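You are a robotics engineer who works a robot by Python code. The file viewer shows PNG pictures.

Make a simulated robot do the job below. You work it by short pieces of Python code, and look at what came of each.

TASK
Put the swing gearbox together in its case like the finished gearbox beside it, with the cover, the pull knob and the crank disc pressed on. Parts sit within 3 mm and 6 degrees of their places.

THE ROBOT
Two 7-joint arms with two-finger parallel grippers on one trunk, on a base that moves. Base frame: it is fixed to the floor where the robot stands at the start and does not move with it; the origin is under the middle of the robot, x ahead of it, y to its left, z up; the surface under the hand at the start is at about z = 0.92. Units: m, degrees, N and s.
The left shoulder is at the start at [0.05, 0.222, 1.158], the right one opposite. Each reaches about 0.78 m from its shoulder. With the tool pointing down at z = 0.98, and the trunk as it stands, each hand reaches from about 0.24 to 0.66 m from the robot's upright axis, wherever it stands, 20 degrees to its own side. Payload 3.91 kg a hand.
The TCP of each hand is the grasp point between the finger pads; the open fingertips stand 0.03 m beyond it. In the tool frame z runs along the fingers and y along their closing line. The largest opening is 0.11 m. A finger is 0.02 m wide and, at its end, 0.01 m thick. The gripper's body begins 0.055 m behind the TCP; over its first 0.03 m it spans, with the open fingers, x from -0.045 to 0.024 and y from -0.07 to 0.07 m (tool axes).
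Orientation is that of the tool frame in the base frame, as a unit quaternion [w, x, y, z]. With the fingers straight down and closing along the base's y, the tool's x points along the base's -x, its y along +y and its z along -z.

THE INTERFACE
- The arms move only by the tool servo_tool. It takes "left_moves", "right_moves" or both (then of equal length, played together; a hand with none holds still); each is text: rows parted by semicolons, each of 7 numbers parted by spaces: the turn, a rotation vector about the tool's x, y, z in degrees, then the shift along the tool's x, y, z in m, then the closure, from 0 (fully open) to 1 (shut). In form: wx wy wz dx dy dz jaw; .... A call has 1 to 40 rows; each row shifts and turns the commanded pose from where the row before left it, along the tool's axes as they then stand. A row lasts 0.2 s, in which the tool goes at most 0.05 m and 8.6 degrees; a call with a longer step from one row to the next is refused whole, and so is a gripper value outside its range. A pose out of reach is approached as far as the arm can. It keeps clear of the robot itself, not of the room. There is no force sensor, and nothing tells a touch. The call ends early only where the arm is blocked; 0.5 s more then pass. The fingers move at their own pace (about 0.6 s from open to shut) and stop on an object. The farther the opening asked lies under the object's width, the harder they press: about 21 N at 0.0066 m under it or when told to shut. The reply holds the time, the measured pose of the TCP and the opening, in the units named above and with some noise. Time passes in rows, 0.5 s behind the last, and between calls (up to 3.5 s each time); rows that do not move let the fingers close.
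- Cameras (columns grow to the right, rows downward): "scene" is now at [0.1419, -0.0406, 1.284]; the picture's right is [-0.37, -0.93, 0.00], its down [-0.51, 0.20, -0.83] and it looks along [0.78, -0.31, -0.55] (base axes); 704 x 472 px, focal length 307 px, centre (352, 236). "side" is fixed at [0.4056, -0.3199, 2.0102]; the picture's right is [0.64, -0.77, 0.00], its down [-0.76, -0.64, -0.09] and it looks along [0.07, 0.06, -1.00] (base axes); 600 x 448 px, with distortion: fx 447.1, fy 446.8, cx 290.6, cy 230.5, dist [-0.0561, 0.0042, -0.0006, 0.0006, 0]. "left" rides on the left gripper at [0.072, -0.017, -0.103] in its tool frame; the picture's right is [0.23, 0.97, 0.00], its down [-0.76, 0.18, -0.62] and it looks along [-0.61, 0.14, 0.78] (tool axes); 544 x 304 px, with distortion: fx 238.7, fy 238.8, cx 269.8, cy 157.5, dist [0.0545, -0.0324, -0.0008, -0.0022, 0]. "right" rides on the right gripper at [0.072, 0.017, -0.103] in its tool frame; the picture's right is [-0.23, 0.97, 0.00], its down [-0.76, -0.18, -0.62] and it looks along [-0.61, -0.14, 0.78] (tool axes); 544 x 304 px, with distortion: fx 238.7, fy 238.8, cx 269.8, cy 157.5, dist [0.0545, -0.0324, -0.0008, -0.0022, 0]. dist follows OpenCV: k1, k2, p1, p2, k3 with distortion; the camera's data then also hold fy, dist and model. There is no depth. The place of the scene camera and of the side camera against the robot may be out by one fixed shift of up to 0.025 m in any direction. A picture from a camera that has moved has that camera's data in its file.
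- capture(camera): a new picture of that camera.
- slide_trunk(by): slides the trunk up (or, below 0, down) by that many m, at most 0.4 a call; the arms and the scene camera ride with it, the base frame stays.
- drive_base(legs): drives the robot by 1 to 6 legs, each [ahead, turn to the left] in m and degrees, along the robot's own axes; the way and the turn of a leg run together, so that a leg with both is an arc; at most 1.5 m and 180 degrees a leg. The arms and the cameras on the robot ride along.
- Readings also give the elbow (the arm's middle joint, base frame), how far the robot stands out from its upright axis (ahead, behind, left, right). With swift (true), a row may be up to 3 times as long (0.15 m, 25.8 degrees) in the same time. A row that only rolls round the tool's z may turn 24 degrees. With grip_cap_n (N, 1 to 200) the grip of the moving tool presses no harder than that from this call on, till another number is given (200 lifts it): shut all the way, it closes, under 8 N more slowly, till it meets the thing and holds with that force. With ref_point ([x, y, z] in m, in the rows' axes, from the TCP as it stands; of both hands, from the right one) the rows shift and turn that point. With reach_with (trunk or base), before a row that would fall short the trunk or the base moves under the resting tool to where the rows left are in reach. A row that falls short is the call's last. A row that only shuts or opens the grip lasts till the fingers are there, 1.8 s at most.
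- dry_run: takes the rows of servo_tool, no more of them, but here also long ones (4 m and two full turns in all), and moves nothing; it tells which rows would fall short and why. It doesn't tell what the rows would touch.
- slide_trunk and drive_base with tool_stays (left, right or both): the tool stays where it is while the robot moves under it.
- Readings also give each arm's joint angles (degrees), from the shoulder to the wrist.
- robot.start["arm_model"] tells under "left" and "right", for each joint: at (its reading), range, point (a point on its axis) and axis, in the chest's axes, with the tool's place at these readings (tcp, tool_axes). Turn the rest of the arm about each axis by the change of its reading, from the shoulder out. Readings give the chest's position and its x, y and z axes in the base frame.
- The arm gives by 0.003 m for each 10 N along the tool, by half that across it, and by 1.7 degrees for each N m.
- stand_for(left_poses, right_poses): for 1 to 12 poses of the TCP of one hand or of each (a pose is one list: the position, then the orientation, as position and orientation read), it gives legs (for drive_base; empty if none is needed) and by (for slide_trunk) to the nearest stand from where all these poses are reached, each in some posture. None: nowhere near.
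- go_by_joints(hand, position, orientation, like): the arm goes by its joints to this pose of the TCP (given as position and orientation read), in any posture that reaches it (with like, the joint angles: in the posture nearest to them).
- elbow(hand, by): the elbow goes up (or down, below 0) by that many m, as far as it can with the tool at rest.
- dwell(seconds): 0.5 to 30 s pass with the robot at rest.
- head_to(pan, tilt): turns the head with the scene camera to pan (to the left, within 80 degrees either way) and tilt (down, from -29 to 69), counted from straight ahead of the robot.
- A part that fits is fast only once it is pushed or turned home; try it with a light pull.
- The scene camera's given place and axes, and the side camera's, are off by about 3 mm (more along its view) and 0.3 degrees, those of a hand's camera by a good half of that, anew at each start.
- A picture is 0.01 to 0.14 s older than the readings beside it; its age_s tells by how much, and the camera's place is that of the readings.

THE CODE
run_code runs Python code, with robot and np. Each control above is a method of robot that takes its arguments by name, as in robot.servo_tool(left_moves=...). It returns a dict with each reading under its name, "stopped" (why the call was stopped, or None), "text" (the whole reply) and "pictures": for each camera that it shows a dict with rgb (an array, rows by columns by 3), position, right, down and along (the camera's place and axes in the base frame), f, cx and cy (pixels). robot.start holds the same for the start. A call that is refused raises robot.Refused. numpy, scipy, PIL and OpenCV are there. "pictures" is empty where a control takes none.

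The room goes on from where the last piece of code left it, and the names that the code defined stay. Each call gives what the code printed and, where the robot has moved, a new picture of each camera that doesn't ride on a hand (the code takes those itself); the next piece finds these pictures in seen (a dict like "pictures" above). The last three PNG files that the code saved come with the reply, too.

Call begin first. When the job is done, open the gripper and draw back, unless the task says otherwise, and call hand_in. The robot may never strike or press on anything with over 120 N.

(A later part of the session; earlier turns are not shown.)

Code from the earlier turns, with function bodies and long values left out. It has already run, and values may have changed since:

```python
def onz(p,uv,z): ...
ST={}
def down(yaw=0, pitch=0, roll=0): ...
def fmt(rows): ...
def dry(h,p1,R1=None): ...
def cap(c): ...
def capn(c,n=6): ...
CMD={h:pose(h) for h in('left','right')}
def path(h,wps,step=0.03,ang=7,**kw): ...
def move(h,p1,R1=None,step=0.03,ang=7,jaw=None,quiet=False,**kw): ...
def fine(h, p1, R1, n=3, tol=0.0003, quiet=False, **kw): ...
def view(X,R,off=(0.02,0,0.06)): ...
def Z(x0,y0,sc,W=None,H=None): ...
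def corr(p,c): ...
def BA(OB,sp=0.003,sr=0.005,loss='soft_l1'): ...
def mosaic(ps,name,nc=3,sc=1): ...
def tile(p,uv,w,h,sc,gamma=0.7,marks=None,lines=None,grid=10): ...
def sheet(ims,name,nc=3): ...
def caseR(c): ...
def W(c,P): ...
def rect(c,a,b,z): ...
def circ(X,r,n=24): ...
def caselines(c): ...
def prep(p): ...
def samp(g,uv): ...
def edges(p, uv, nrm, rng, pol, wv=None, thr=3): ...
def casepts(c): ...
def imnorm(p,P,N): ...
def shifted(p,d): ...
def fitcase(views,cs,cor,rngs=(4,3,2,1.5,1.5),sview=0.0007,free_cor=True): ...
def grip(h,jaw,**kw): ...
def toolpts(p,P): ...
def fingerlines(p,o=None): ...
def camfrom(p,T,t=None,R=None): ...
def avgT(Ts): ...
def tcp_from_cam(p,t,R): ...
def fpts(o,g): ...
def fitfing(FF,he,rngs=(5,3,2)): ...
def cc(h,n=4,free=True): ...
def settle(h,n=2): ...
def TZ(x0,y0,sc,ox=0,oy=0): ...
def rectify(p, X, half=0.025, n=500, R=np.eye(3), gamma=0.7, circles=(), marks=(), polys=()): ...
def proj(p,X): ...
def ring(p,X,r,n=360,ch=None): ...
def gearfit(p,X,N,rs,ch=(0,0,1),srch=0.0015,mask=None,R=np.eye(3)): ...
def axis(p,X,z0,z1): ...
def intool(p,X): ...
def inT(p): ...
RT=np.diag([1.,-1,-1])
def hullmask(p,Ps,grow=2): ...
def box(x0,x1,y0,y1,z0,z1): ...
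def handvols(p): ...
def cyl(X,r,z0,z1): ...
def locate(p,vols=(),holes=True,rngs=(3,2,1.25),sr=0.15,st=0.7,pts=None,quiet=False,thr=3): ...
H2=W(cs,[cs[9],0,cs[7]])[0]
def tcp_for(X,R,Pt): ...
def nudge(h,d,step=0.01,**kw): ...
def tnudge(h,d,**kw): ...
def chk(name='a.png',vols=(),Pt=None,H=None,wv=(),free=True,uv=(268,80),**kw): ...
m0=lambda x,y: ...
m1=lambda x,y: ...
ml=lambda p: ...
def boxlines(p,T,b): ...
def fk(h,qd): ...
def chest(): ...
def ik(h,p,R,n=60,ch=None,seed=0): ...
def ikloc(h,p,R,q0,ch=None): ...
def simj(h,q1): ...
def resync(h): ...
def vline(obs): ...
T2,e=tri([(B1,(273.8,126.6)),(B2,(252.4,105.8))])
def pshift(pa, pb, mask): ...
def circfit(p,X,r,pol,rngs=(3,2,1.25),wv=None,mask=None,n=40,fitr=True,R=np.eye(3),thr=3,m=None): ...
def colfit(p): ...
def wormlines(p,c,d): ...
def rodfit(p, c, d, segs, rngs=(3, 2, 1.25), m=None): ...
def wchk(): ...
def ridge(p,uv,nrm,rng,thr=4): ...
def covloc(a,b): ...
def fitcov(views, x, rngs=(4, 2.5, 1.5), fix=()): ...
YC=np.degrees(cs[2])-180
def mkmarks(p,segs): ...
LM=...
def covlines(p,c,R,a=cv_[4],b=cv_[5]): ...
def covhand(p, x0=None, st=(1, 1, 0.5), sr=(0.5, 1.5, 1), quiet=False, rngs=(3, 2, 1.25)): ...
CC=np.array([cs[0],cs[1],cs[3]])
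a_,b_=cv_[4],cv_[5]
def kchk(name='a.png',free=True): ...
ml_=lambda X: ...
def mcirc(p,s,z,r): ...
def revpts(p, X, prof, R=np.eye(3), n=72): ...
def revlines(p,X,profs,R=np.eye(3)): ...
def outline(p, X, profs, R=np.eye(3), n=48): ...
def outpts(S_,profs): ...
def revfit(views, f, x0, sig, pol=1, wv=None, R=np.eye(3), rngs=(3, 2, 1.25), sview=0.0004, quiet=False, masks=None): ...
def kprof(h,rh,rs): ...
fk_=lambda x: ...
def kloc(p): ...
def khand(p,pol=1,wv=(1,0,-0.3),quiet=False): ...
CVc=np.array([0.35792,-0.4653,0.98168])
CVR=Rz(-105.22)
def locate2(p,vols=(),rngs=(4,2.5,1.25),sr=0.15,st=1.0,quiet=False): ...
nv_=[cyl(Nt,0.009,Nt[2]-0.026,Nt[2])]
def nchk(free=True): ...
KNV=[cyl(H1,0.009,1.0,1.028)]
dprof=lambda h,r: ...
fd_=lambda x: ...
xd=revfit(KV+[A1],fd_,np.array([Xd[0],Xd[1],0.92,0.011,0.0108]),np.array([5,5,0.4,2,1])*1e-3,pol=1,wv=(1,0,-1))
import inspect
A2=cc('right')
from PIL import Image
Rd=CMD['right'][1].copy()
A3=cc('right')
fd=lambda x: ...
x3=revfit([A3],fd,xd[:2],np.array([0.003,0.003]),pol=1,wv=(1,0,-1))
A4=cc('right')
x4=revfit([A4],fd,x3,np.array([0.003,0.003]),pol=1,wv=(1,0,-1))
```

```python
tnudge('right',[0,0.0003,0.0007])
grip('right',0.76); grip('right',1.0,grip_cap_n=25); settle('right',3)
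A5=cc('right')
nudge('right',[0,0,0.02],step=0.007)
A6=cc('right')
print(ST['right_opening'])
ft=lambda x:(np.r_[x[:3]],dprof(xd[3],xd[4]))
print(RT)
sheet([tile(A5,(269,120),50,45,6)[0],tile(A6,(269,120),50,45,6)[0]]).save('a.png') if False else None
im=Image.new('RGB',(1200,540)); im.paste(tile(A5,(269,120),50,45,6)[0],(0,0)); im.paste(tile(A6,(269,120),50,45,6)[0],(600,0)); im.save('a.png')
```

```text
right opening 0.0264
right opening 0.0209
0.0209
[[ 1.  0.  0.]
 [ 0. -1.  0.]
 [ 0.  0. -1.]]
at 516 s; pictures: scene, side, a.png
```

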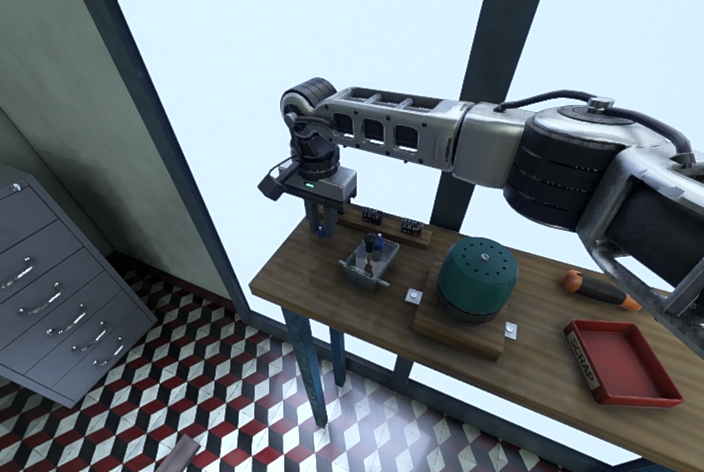

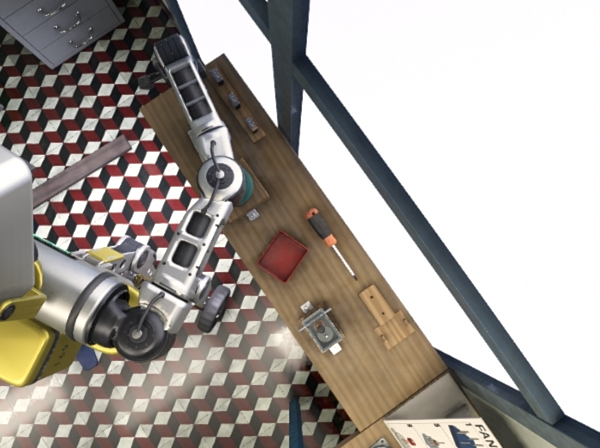

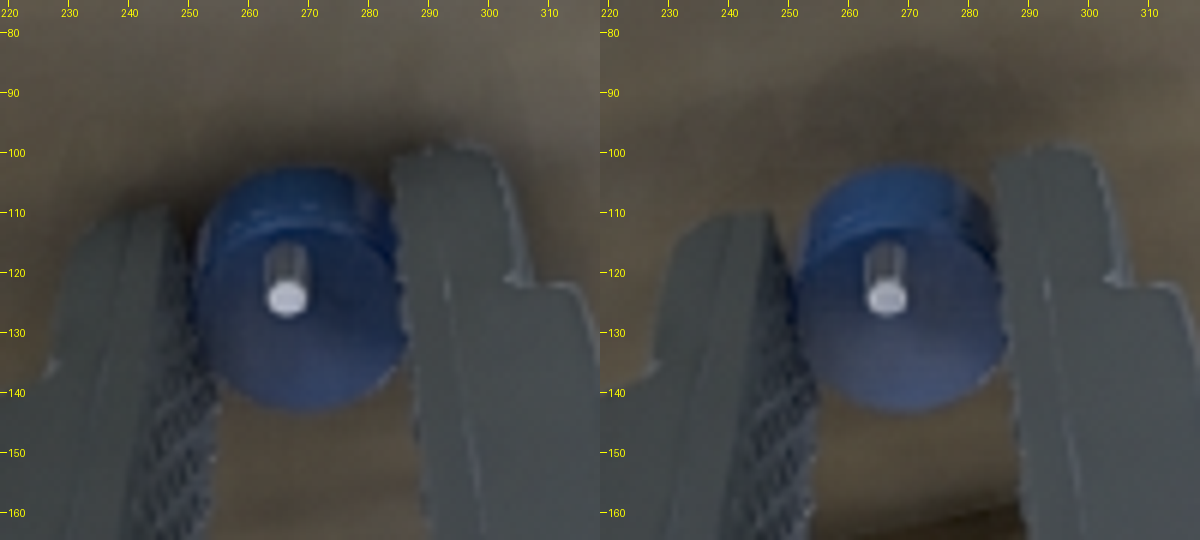

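```python
DP=dprof(xd[3],xd[4])
zt=A5['tcp'][0][2]-0.9200; print('zt',zt, A5['raw'][0][0],A5['raw'][1][0],A5['raw'][2][0])
Dt=np.array([0.0003,0,0.0315])
def dhand(p,quiet=False,z=None):
    q=inT(p); prep(p); q['g']=p['g']
    z=Dt[2] if z is None else z
    x=revfit([q],lambda x:(np.r_[x[:2],z],DP),np.array([Dt[0],0]),np.array([3e-3,1e-3]),pol=1,wv=(1,0,-1),R=RT,quiet=quiet); return np.r_[x,z]
for p in (A5,A6): d=dhand(p)
q=inT(A6); q['g']=A6['g']
x=revfit([q],lambda x:(x[:3],DP),Dt,np.array([3e-3,1e-3,2e-3]),pol=1,wv=(1,0,-1),R=RT)
tile(A6,(269,120),40,35,10,lines=revlines(inT(A6),d,DP,RT))[0].save('a.png')
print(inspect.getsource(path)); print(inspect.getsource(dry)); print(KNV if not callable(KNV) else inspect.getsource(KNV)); print(nv_[0].shape if len(nv_) else None)
```

```text
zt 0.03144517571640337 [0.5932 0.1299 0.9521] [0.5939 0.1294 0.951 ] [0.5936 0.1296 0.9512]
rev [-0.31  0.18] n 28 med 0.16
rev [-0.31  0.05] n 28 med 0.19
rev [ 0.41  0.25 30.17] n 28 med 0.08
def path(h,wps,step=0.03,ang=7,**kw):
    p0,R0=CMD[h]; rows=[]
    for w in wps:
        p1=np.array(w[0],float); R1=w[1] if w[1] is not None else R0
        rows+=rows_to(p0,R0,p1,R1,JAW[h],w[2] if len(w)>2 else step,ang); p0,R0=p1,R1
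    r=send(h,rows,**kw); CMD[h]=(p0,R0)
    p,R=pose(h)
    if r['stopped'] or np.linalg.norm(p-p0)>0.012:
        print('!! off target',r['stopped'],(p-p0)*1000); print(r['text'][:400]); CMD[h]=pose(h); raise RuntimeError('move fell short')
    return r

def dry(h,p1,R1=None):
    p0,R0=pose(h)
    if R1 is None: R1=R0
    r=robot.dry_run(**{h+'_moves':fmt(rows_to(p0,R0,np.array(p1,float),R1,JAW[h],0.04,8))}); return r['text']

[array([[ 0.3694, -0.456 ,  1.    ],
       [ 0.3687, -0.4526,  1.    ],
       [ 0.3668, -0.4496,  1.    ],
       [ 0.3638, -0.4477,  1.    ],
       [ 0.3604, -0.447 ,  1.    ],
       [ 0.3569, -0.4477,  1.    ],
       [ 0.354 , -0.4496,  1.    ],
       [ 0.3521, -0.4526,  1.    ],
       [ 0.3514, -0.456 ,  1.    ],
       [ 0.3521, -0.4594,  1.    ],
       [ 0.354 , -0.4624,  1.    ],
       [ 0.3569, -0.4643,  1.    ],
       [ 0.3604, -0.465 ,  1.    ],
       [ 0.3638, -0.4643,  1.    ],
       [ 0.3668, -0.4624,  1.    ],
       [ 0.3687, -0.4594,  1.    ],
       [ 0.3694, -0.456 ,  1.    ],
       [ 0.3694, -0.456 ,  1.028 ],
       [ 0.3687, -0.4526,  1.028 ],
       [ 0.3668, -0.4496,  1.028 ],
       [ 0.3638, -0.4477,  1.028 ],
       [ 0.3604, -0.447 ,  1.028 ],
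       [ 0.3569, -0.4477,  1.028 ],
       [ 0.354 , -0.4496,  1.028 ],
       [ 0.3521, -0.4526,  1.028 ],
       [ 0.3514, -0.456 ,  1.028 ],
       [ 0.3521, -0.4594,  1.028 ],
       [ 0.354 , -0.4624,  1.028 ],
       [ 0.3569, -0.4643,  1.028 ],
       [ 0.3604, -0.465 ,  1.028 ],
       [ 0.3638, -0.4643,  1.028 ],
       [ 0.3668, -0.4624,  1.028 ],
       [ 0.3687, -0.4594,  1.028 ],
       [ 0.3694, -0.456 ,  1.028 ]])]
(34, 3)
at 516 s; pictures: a.png
```

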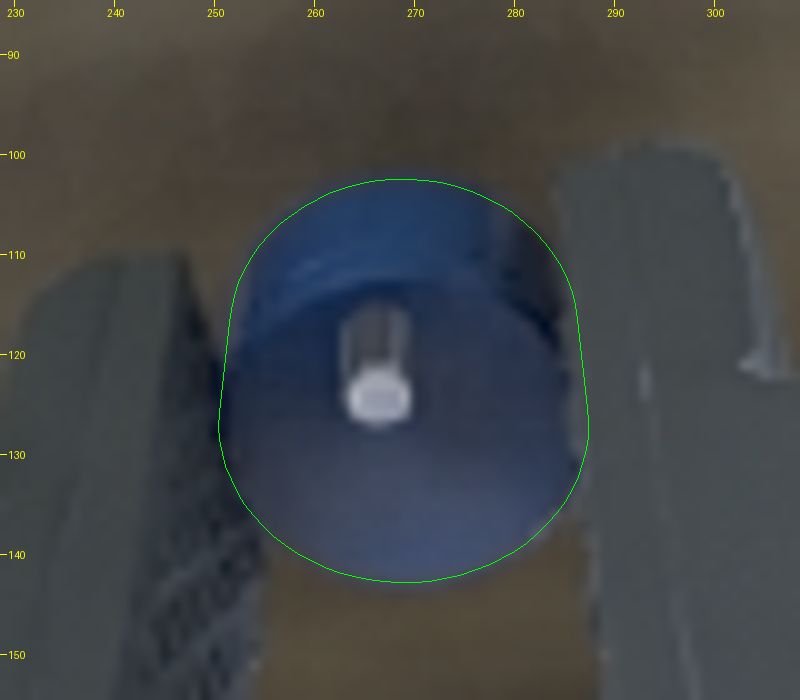

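```python
Dt=np.array([-0.00025,0.0001,0.0314])
move('right',np.array([0.59,0.125,1.13]),Rd,step=0.02)
move('right',np.array([0.50,-0.12,1.14]),down(-60),step=0.025,ang=6)
move('right',np.array([0.40,-0.38,1.12]),down(-105),step=0.025,ang=6)
print(ST['right_opening'])
```

```text
right t=518.4 p=[0.5892 0.1247 1.1305] open=0.0209 J=[96.9, 2.7, -82.2, 54.6, -89.0, 100.6, -95.6] err=[-0.8 -0.3  0.5] rot=[-0.11  0.02 -0.06]
right t=521.0 p=[ 0.5007 -0.1203  1.1406] open=0.0209 J=[99.3, 54.7, -80.4, 113.5, -78.0, 103.3, -45.8] err=[ 0.7 -0.3  0.6] rot=[0.16 0.04 0.25]
right t=523.9 p=[ 0.4011 -0.3822  1.1207] open=0.0209 J=[97.0, 111.0, -76.2, 126.0, -79.8, 107.7, -44.6] err=[ 1.1 -2.2  0.7] rot=[ 0.14 -0.18 -0.11]
0.0209
at 524 s; pictures: scene, side
```

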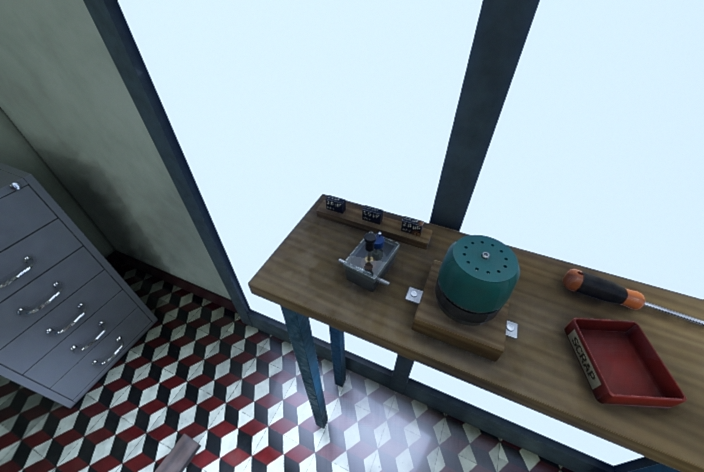

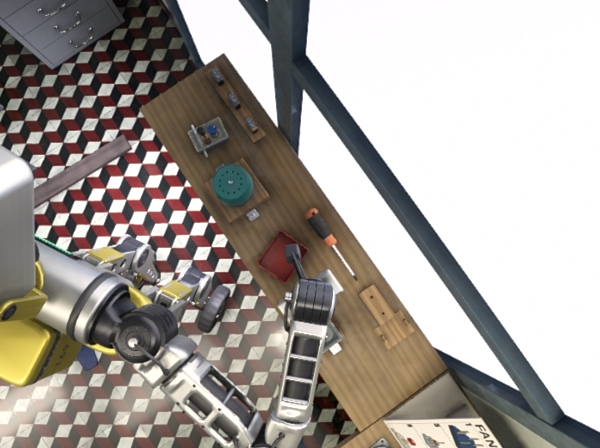

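```python
RC=down(YC)
P2=np.r_[T2[:2],1.10]
move('right',np.array([0.37,-0.45,1.11]),down(-170),step=0.02,ang=7)
move('right',P2,down(-230),step=0.02,ang=7)
move('right',P2,RC,step=0.02,ang=7)
move('right',np.r_[T2[:2],1.075],RC,step=0.012); settle('right',3)
B0=cc('right',6)
Image.fromarray(B0['rgb']).resize((1088,608),Image.LANCZOS).save('a.png')
dv_=[cyl(np.array([0,0,0.012]),0.013,0.022)] if False else None
```

```text
right t=526.3 p=[ 0.3711 -0.4515  1.1098] open=0.0209 J=[79.3, 125.0, -69.2, 120.5, -78.7, 97.0, 1.3] err=[ 1.1 -1.5 -0.2] rot=[-0.21 -0.25  0.1 ]
right t=528.6 p=[ 0.354  -0.48    1.0993] open=0.0209 J=[74.8, 129.9, -70.8, 117.6, -78.0, 92.0, 53.2] err=[-0.1645 -1.226  -0.7   ] rot=[0.  0.  0.1]
right t=530.6 p=[ 0.3542 -0.4797  1.0993] open=0.0209 J=[70.7, 130.8, -69.9, 117.7, -76.6, 88.8, 108.3] err=[ 0.0355 -0.926  -0.7   ] rot=[-0.14  0.18  0.1 ]
right t=531.7 p=[ 0.3551 -0.4796  1.0757] open=0.0209 J=[71.9, 130.3, -75.3, 118.7, -79.6, 85.1, 108.4] err=[ 0.9355 -0.826   0.7   ] rot=[-0.07  0.09  0.42]
at 532 s; pictures: scene, side, a.png
```

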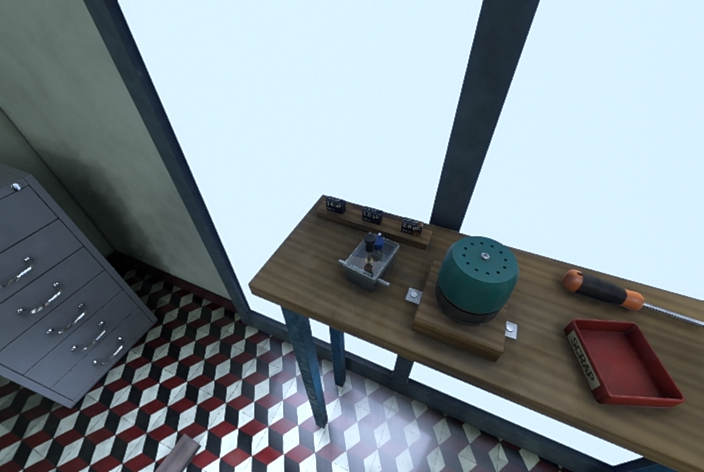

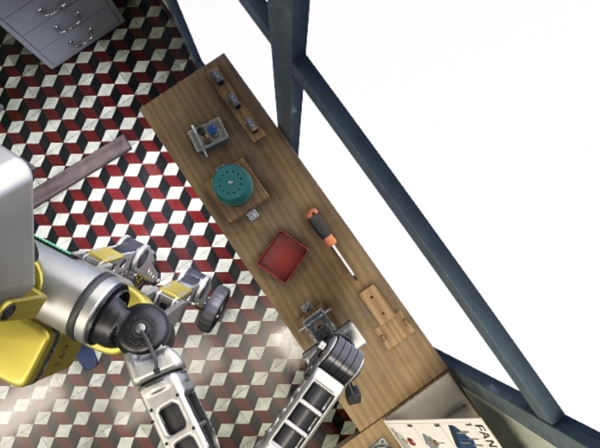

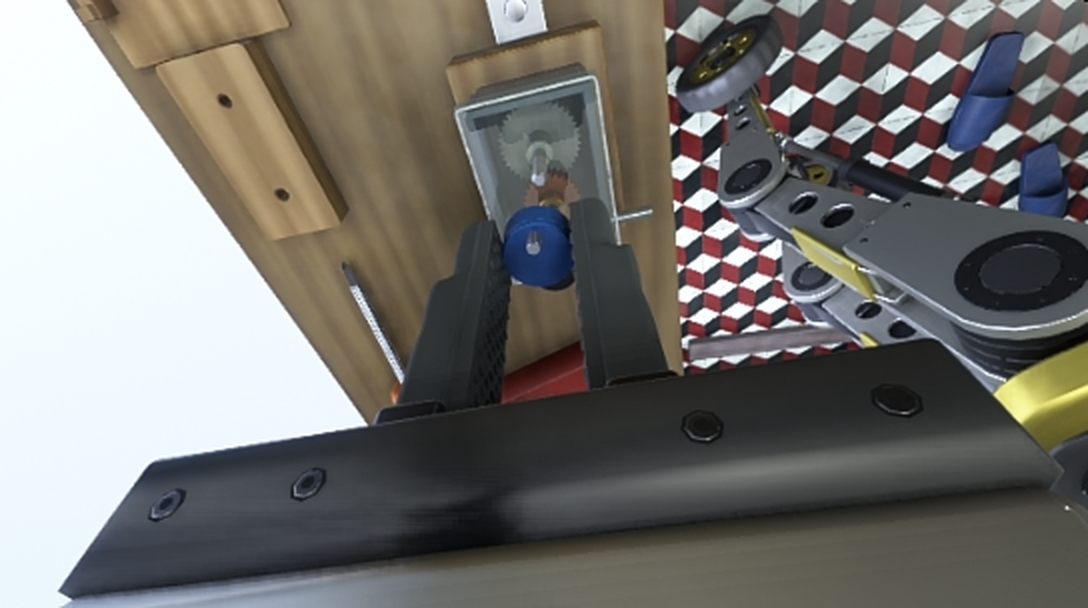

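```python
dv_=[cyl([0,0],0.012,0.012,0.033)]
def vols(p): return [toolpts(p,v) for v in dv_]+KNV
q=locate(B0,vols(B0),pts=LM)
yawc=np.arctan2(CVR[1,0],CVR[0,0])
xc,_=fitcov([q],np.r_[CVc,yawc,a_,b_],fix=(4,5)); print('cover over rim',(xc[2]-CC[2])*1000,(xc[:3]-CVc)*1000)
q2=locate2(B0,vols(B0))
print(H2,T2)
L=[circ(T2,0.0025,24)]
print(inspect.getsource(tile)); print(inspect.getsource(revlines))
uv=proj(q2,T2[None])[0]; print(uv)
tile(q2,uv,30,30,14,lines=[circ(T2,0.0025,24),circ(np.r_[H2[:2],CVc[2]],0.0025,24)])[0].save('a.png')
tile(q2,uv,30,30,14)[0].save('b.png')
```

```text
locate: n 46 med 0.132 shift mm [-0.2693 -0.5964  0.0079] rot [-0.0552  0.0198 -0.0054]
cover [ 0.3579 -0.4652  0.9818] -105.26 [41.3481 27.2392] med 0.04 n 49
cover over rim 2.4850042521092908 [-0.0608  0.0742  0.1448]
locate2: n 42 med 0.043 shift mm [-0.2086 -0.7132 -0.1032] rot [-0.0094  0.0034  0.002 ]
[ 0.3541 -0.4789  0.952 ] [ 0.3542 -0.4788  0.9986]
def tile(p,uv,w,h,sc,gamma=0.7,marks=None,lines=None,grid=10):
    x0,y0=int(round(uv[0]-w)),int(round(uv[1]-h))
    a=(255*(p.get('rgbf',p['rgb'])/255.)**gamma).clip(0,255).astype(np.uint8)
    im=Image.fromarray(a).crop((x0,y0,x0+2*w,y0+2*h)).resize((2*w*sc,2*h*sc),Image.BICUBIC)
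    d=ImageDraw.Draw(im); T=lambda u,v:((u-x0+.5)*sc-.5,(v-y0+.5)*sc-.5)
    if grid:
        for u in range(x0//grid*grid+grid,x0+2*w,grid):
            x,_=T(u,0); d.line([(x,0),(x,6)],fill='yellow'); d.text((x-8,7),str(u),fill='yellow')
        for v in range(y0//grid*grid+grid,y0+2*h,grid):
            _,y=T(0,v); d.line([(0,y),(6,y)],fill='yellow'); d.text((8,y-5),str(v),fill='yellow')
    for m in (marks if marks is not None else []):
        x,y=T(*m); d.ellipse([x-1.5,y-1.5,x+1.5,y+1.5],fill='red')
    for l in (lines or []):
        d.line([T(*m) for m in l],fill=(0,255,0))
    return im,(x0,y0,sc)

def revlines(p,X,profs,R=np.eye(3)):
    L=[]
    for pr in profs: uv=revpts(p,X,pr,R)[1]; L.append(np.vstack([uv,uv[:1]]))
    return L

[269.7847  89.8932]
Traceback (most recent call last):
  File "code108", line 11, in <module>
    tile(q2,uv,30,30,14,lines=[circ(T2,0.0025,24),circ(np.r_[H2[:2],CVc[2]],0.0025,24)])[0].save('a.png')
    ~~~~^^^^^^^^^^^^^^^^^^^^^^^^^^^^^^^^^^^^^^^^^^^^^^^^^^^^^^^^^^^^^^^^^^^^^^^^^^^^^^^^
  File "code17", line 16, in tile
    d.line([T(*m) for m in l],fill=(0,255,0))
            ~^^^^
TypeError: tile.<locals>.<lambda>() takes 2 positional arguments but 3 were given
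at 532 s; pictures: none, as the robot has not moved
```

```python
LL=lambda q:[proj(q,circ(T2,0.0025,24)),proj(q,circ(np.r_[H2[:2],CVc[2]],0.0025,24))]
im=Image.new('RGB',(1200,720)); im.paste(tile(q2,(270,83),25,30,12,lines=LL(q2),gamma=1)[0],(0,0)); im.paste(tile(q2,(270,83),25,30,12,gamma=1)[0],(600,0)); im.save('a.png')
```

```text
at 532 s; pictures: a.png
```

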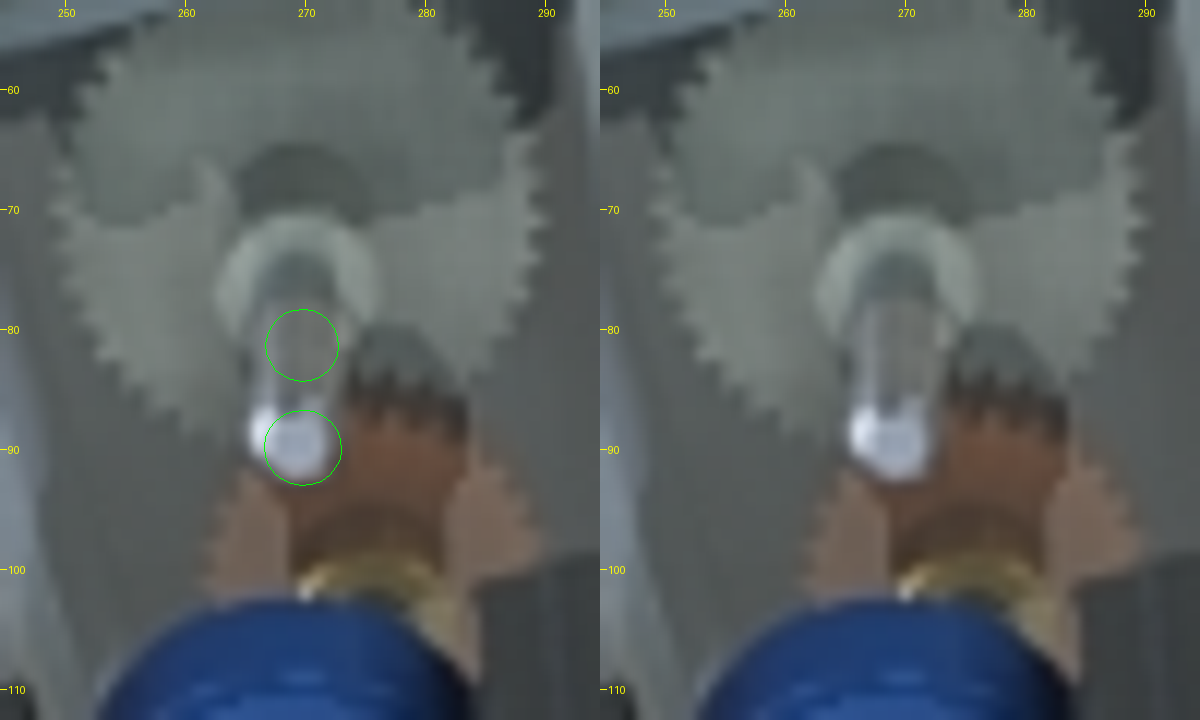

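```python
Bs=[q2]
base=np.r_[T2[:2],1.07]
for d in [(-0.012,0.018),(-0.012,-0.018),(-0.006,0.0)]:
    move('right',base+RC@np.array([d[0],d[1],0]),RC,step=0.012,quiet=True); settle('right',3)
    p=cc('right',8); Bs.append(locate2(p,vols(p)))
im=Image.new('RGB',(1280,800))
for i,q in enumerate(Bs):
    uv=proj(q,T2[None])[0]; print(uv)
    im.paste(tile(q,uv,8,10,20,lines=LL(q)[:1],gamma=1,grid=2)[0],(320*i,0)); im.paste(tile(q,uv,8,10,20,gamma=1,grid=2)[0],(320*i,400))
im.save('a.png')
```

```text
locate2: n 49 med 0.056 shift mm [-0.011  -0.3578 -0.3266] rot [-0.006   0.0078  0.0161]
locate2: n 54 med 0.068 shift mm [ 0.2396 -0.4314 -0.4473] rot [-0.0057 -0.0047  0.0121]
locate2: n 47 med 0.063 shift mm [ 0.2445 -0.4862 -0.3062] rot [-0.0038  0.0023 -0.0168]
[269.7847  89.8932]
[242.2552  81.1883]
[290.3836  70.8848]
[267.827   83.6048]
at 537 s; pictures: scene, side, a.png
```

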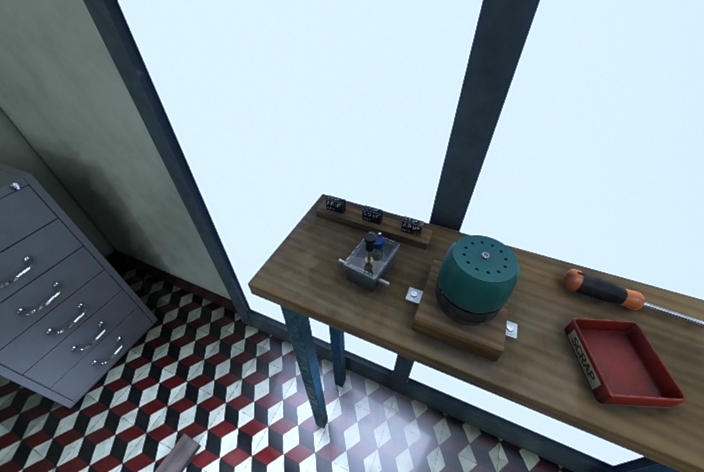

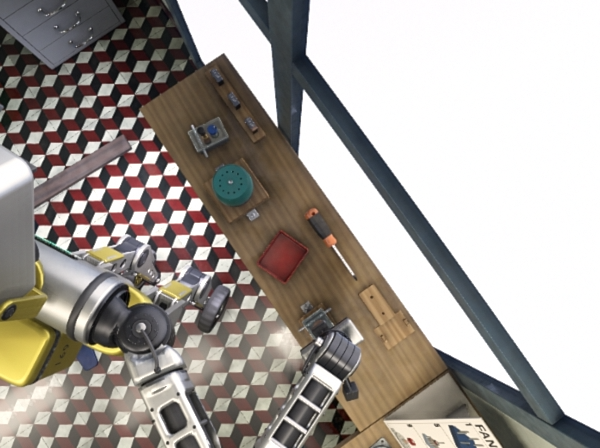

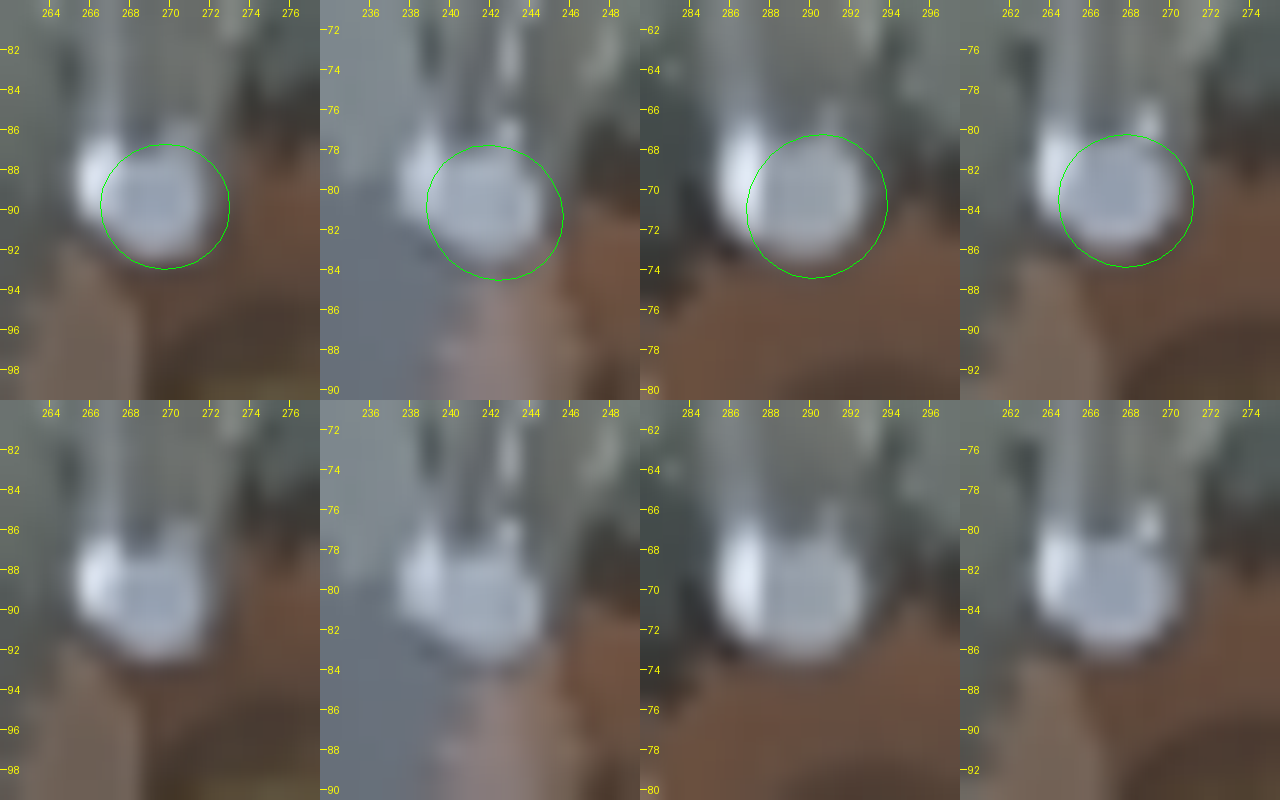

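```python
pk=[(269.25,89.7),(241.9,80.85),(289.85,70.25),(267.3,83.15)]
Xs=np.array([np.ravel(onz(q,np.array(u),T2[2])) for q,u in zip(Bs,pk)]); print((Xs-T2)*1000)
T2n=Xs.mean(0); print(T2n)
def dchk(free=True,save=True):
    p=cc('right',6,free=free); q=locate2(p,vols(p),quiet=True); n_=dhand(p,quiet=True); X=toolpts(q,Dt)[0]
    print('off',((X-T2n)*1000).round(2),'top over cover',round((X[2]+xd[3]-CVc[2])*1000,2),'in tool',(n_[:2]*1000).round(2),'z-cmd',round((q['tcp'][0][2]-CMD['right'][0][2])*1000,2),'read-cmd',round((p['raw'][0][0][2]+p['raw'][1][0][2])*500-CMD['right'][0][2]*1000,2),'tilt',np.degrees(q['tcp'][1][:2,2]).round(2),'n',len(q['used']))
    if save: tile(q,(268,100),55,55,7,marks=q['used'],lines=revlines(inT(q),Dt,DP,RT))[0].save('a.png')
    return q,X,n_
tp=tcp_for(T2n+[0,0,0.040],RC,Dt); print(tp)
move('right',tp,RC,step=0.01); settle('right',3)
q,X,n_=dchk()
nudge('right',np.r_[-0.6*(X-T2n)[:2],-0.017],step=0.006); settle('right',1)
q,X,n_=dchk()
```

```text
[[ 0.2898 -0.3305  0.    ]
 [ 0.0936 -0.3332  0.    ]
 [ 0.1453 -0.5803  0.    ]
 [ 0.1783 -0.4819  0.    ]]
[ 0.3543 -0.4792  0.9986]
[ 0.3544 -0.4795  1.07  ]
right t=537.6 p=[ 0.3556 -0.4807  1.0704] open=0.0209 J=[71.2, 130.2, -75.8, 118.5, -79.7, 84.0, 108.3] err=[ 1.2286 -1.227   0.4187] rot=[-0.07  0.09  0.42]
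off [ 0.7  -0.77 40.47] top over cover 68.26 in tool [-0.23  0.27] z-cmd 0.47 read-cmd 0.79 tilt [-0.04 -0.06] n 43
off [ 0.34  0.02 22.66] top over cover 50.45 in tool [-0.21  0.25] z-cmd -0.34 read-cmd -1.01 tilt [-0.03 -0.09] n 40
at 540 s; pictures: scene, side, a.png
```

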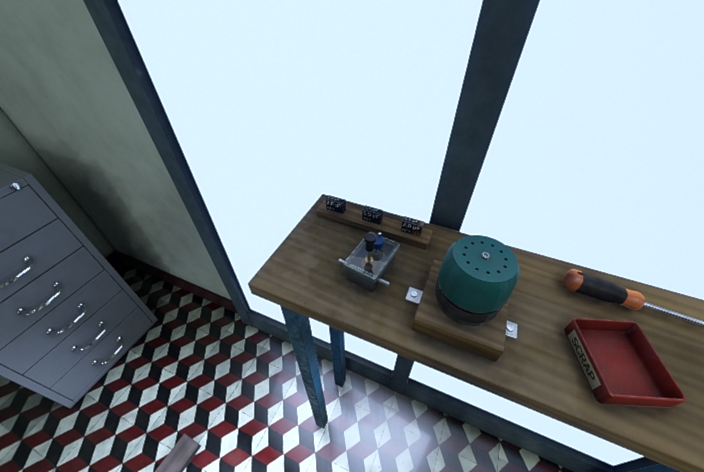

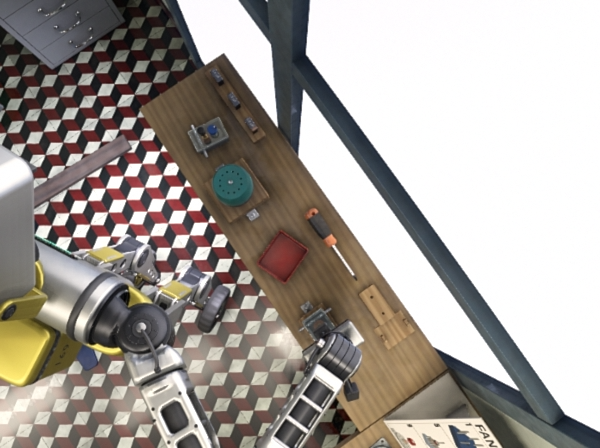

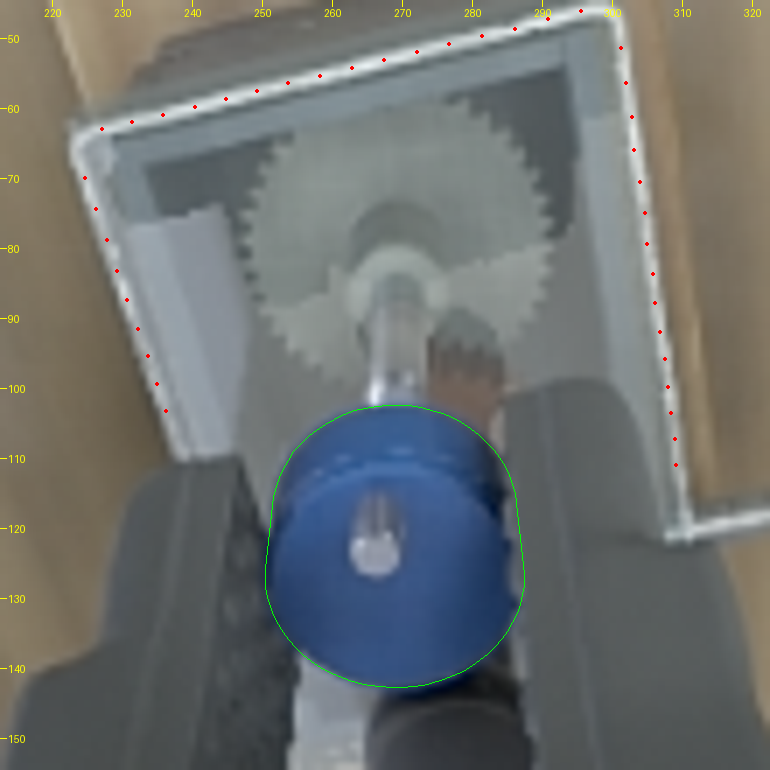

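```python
Dt=np.array([-0.00022,0.00015,0.0314])
for dz in (0.011,0.007,0.003):
    nudge('right',np.r_[-0.55*(X-T2n)[:2],-dz],step=0.004); settle('right',1)
    q,X,n_=dchk()
```

```text
off [-0.38 -0.13 11.7 ] top over cover 39.49 in tool [-0.21  0.25] z-cmd -0.3 read-cmd -0.09 tilt [-0.02 -0.06] n 36
off [-0.28  0.45  4.33] top over cover 32.12 in tool [-0.17  0.25] z-cmd -0.67 read-cmd -0.48 tilt [-0.03 -0.07] n 34
off [-0.31  0.4   1.81] top over cover 29.6 in tool [-0.15  0.21] z-cmd -0.19 read-cmd 0.54 tilt [-0.04 -0.05] n 33
at 545 s; pictures: scene, side, a.png
```

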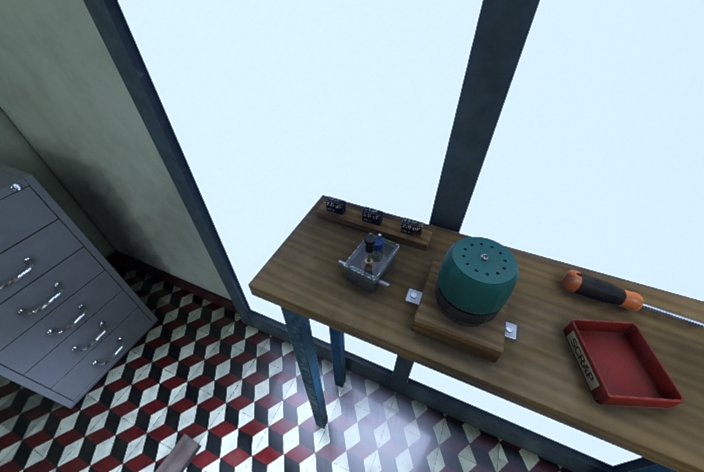

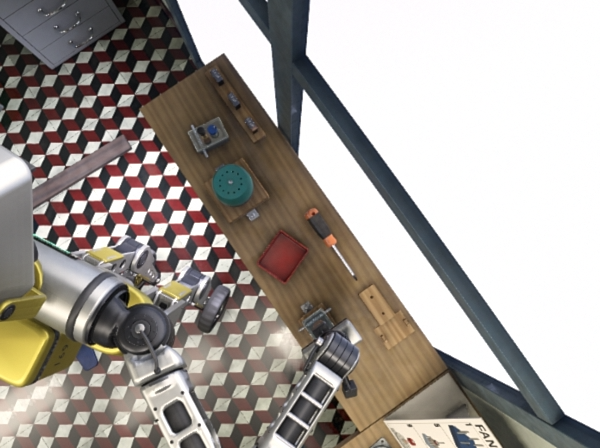

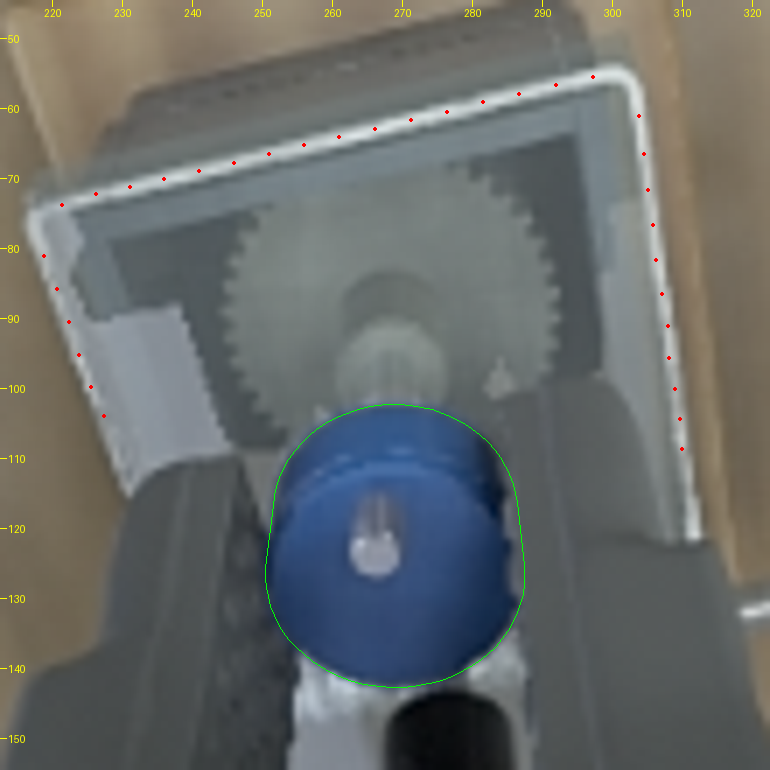

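```python
nudge('right',np.r_[-0.6*(X-T2n)[:2],-0.001],step=0.004); settle('right',1); q,X,n_=dchk()
for dz in (0.0015,0.0015,0.0015):
    nudge('right',np.r_[-0.5*(X-T2n)[:2],-dz],step=0.004); settle('right',1)
    q,X,n_=dchk()
    if q['tcp'][0][2]-CMD['right'][0][2]>0.0012: break
```

```text
off [-0.1  -0.54  0.65] top over cover 28.44 in tool [-0.15  0.19] z-cmd -0.35 read-cmd -0.08 tilt [-0.01 -0.05] n 33
off [ 0.4   0.55 -0.77] top over cover 27.02 in tool [-0.14  0.17] z-cmd -0.27 read-cmd 0.44 tilt [-0.04 -0.04] n 34
off [ 0.48  0.04 -2.65] top over cover 25.15 in tool [-0.14  0.16] z-cmd -0.65 read-cmd -0.72 tilt [-0.04 -0.03] n 32
off [ 0.48  0.05 -3.62] top over cover 24.17 in tool [-0.13  0.14] z-cmd -0.12 read-cmd -0.09 tilt [-0.04 -0.04] n 31
at 550 s; pictures: scene, side, a.png
```

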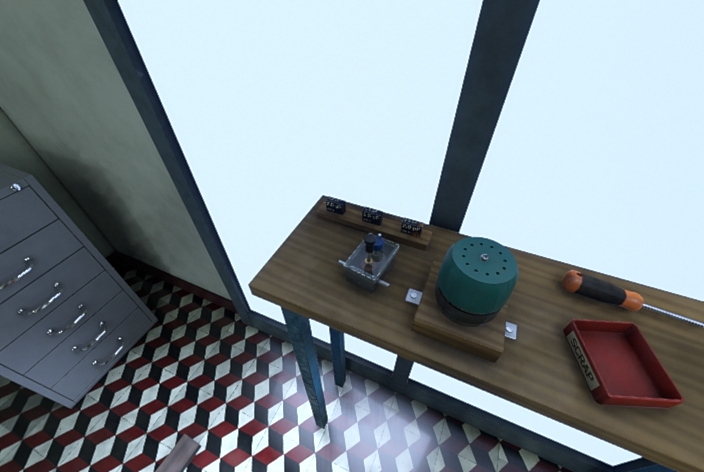

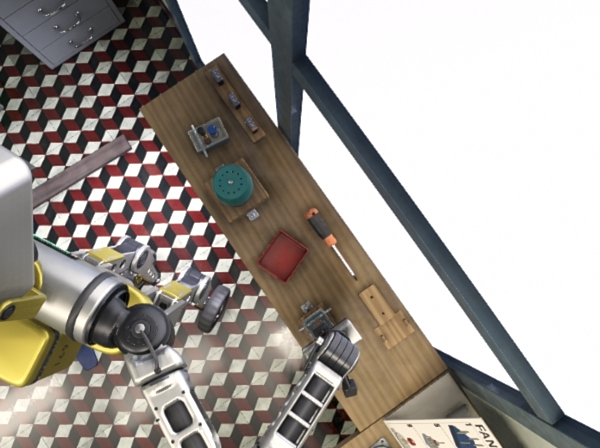

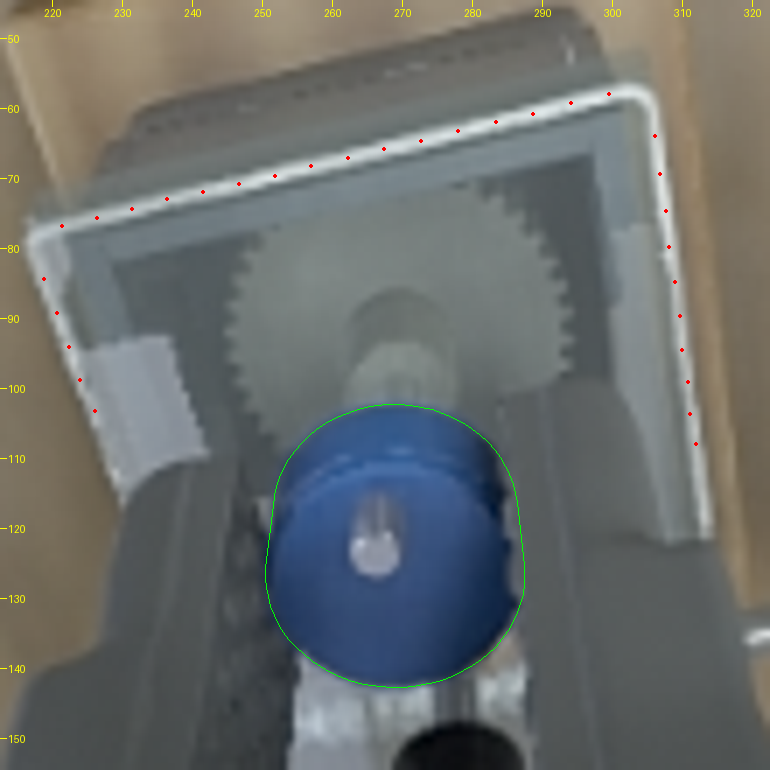

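```python
for i,dz in enumerate((0.0015,0.0015,0.0015,0.0015)):
    c=-0.4*(X-T2n)[:2] if i<2 else np.zeros(2)
    nudge('right',np.r_[c,-dz],step=0.004); settle('right',1)
    q,X,n_=dchk(free=False)
    if q['tcp'][0][2]-CMD['right'][0][2]>0.003: break
```

```text
off [-0.06  0.04 -5.37] top over cover 22.42 in tool [-0.13  0.13] z-cmd -0.37 read-cmd -0.65 tilt [-0.04 -0.07] n 32
off [-0.03  0.13 -7.07] top over cover 20.73 in tool [-0.13  0.14] z-cmd -0.57 read-cmd -0.43 tilt [-0.1  -0.08] n 30
off [-0.04  0.12 -8.53] top over cover 19.26 in tool [-0.14  0.16] z-cmd -0.53 read-cmd -0.61 tilt [-0.06 -0.08] n 30
off [-0.02  0.14 -9.02] top over cover 18.78 in tool [-0.14  0.15] z-cmd 0.48 read-cmd 0.96 tilt [-0.08 -0.1 ] n 30
at 555 s; pictures: scene, side, a.png
```

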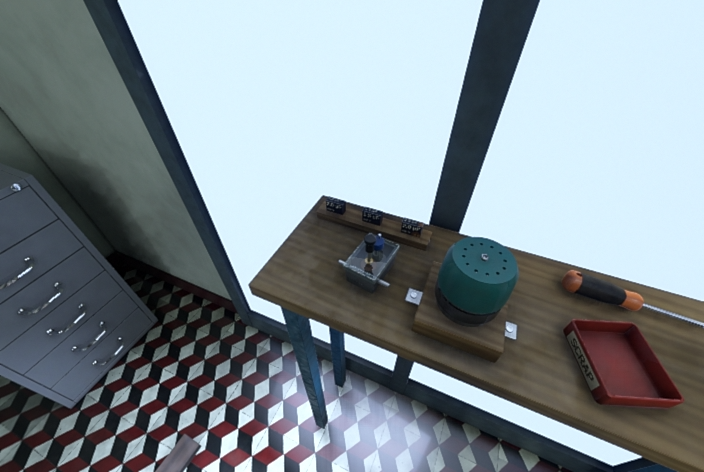

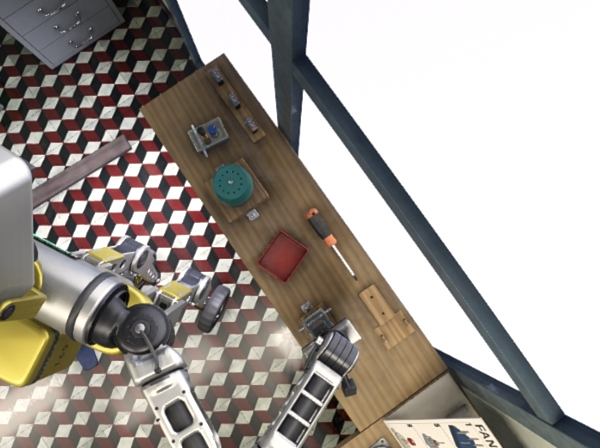

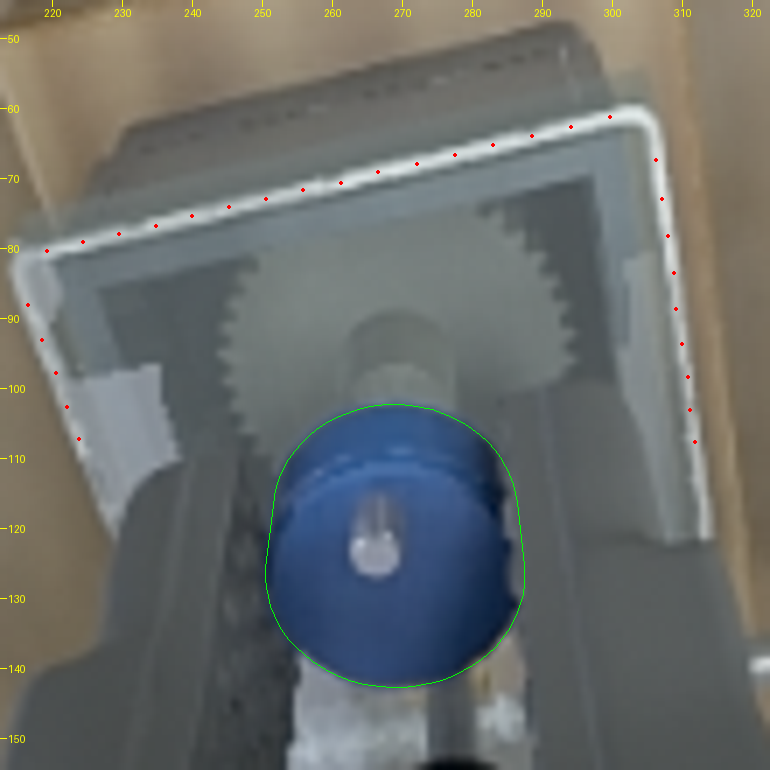

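```python
zc0=CMD['right'][0][2]
for i,dz in enumerate((0.0012,0.0012,0.0012,0.0012)):
    nudge('right',[0,0,-dz],step=0.004); settle('right',1)
    q,X,n_=dchk(free=False)
    if q['tcp'][0][2]-CMD['right'][0][2]>0.0052: break
print(ST['right_opening'])
```

```text
off [ 0.04  0.25 -8.94] top over cover 18.86 in tool [-0.14  0.14] z-cmd 1.77 read-cmd 2.05 tilt [ 0.15 -0.18] n 30
off [ 0.04  0.26 -8.95] top over cover 18.84 in tool [-0.14  0.15] z-cmd 2.95 read-cmd 3.24 tilt [ 0.16 -0.2 ] n 30
off [ 0.04  0.27 -8.97] top over cover 18.82 in tool [-0.14  0.15] z-cmd 4.13 read-cmd 4.43 tilt [ 0.18 -0.21] n 30
off [ 0.06  0.28 -9.03] top over cover 18.76 in tool [-0.15  0.15] z-cmd 5.27 read-cmd 5.62 tilt [ 0.19 -0.22] n 30
0.0209
at 560 s; pictures: scene, side, a.png
```

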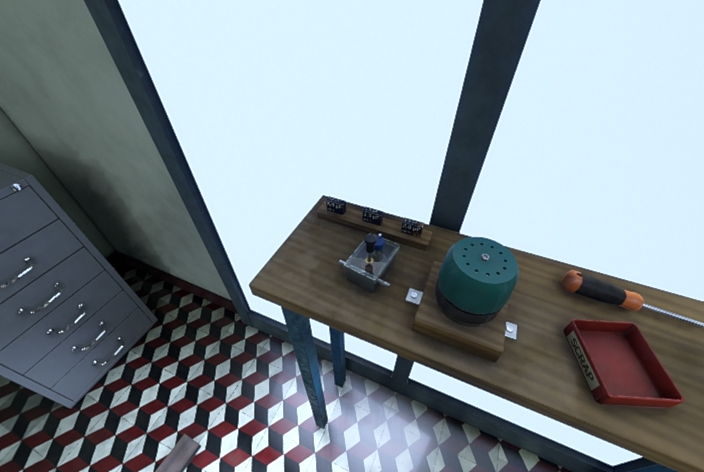

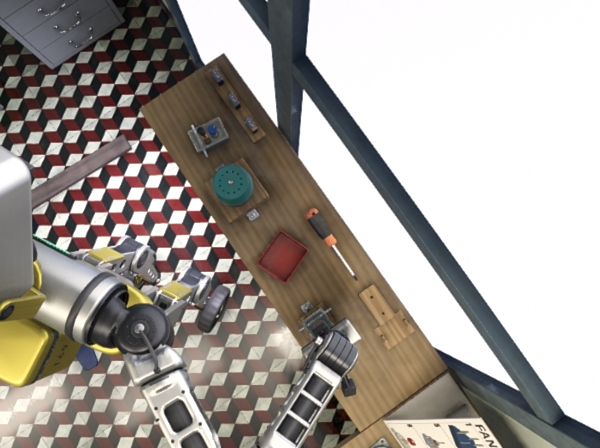

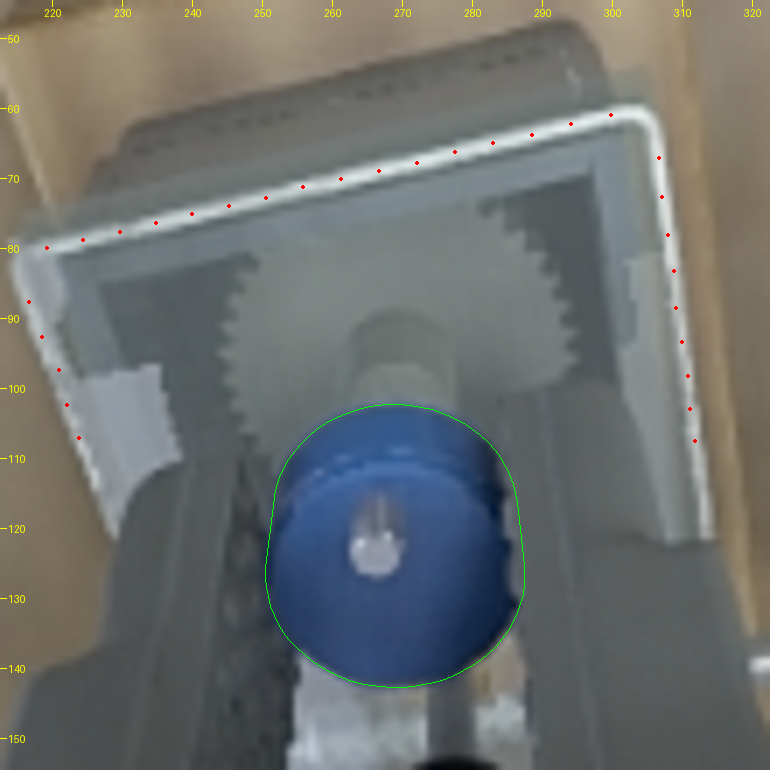

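```python
nudge('right',[0,0,0.005],step=0.003); settle('right',1)
U=[dchk(free=False)[0]]
for dz in (0.0007,0.0006,0.0006):
    nudge('right',[0,0,dz],step=0.003); settle('right',1)
    U.append(dchk(free=False)[0])
    if U[-1]['tcp'][0][2]-CMD['right'][0][2]<-0.0011: break
```

```text
off [ 0.07  0.34 -8.74] top over cover 19.05 in tool [-0.15  0.15] z-cmd 0.56 read-cmd 0.88 tilt [ 0.13 -0.18] n 30
off [ 0.02  0.39 -8.8 ] top over cover 18.99 in tool [-0.15  0.14] z-cmd -0.2 read-cmd -0.41 tilt [-0.01 -0.12] n 30
off [ 0.12  0.41 -8.86] top over cover 18.93 in tool [-0.15  0.15] z-cmd -0.86 read-cmd -1.06 tilt [-0.   -0.12] n 30
off [ 0.23 -0.19 -7.74] top over cover 20.06 in tool [-0.16  0.15] z-cmd -0.34 read-cmd 0.31 tilt [-0.    0.11] n 31
at 565 s; pictures: scene, side, a.png
```

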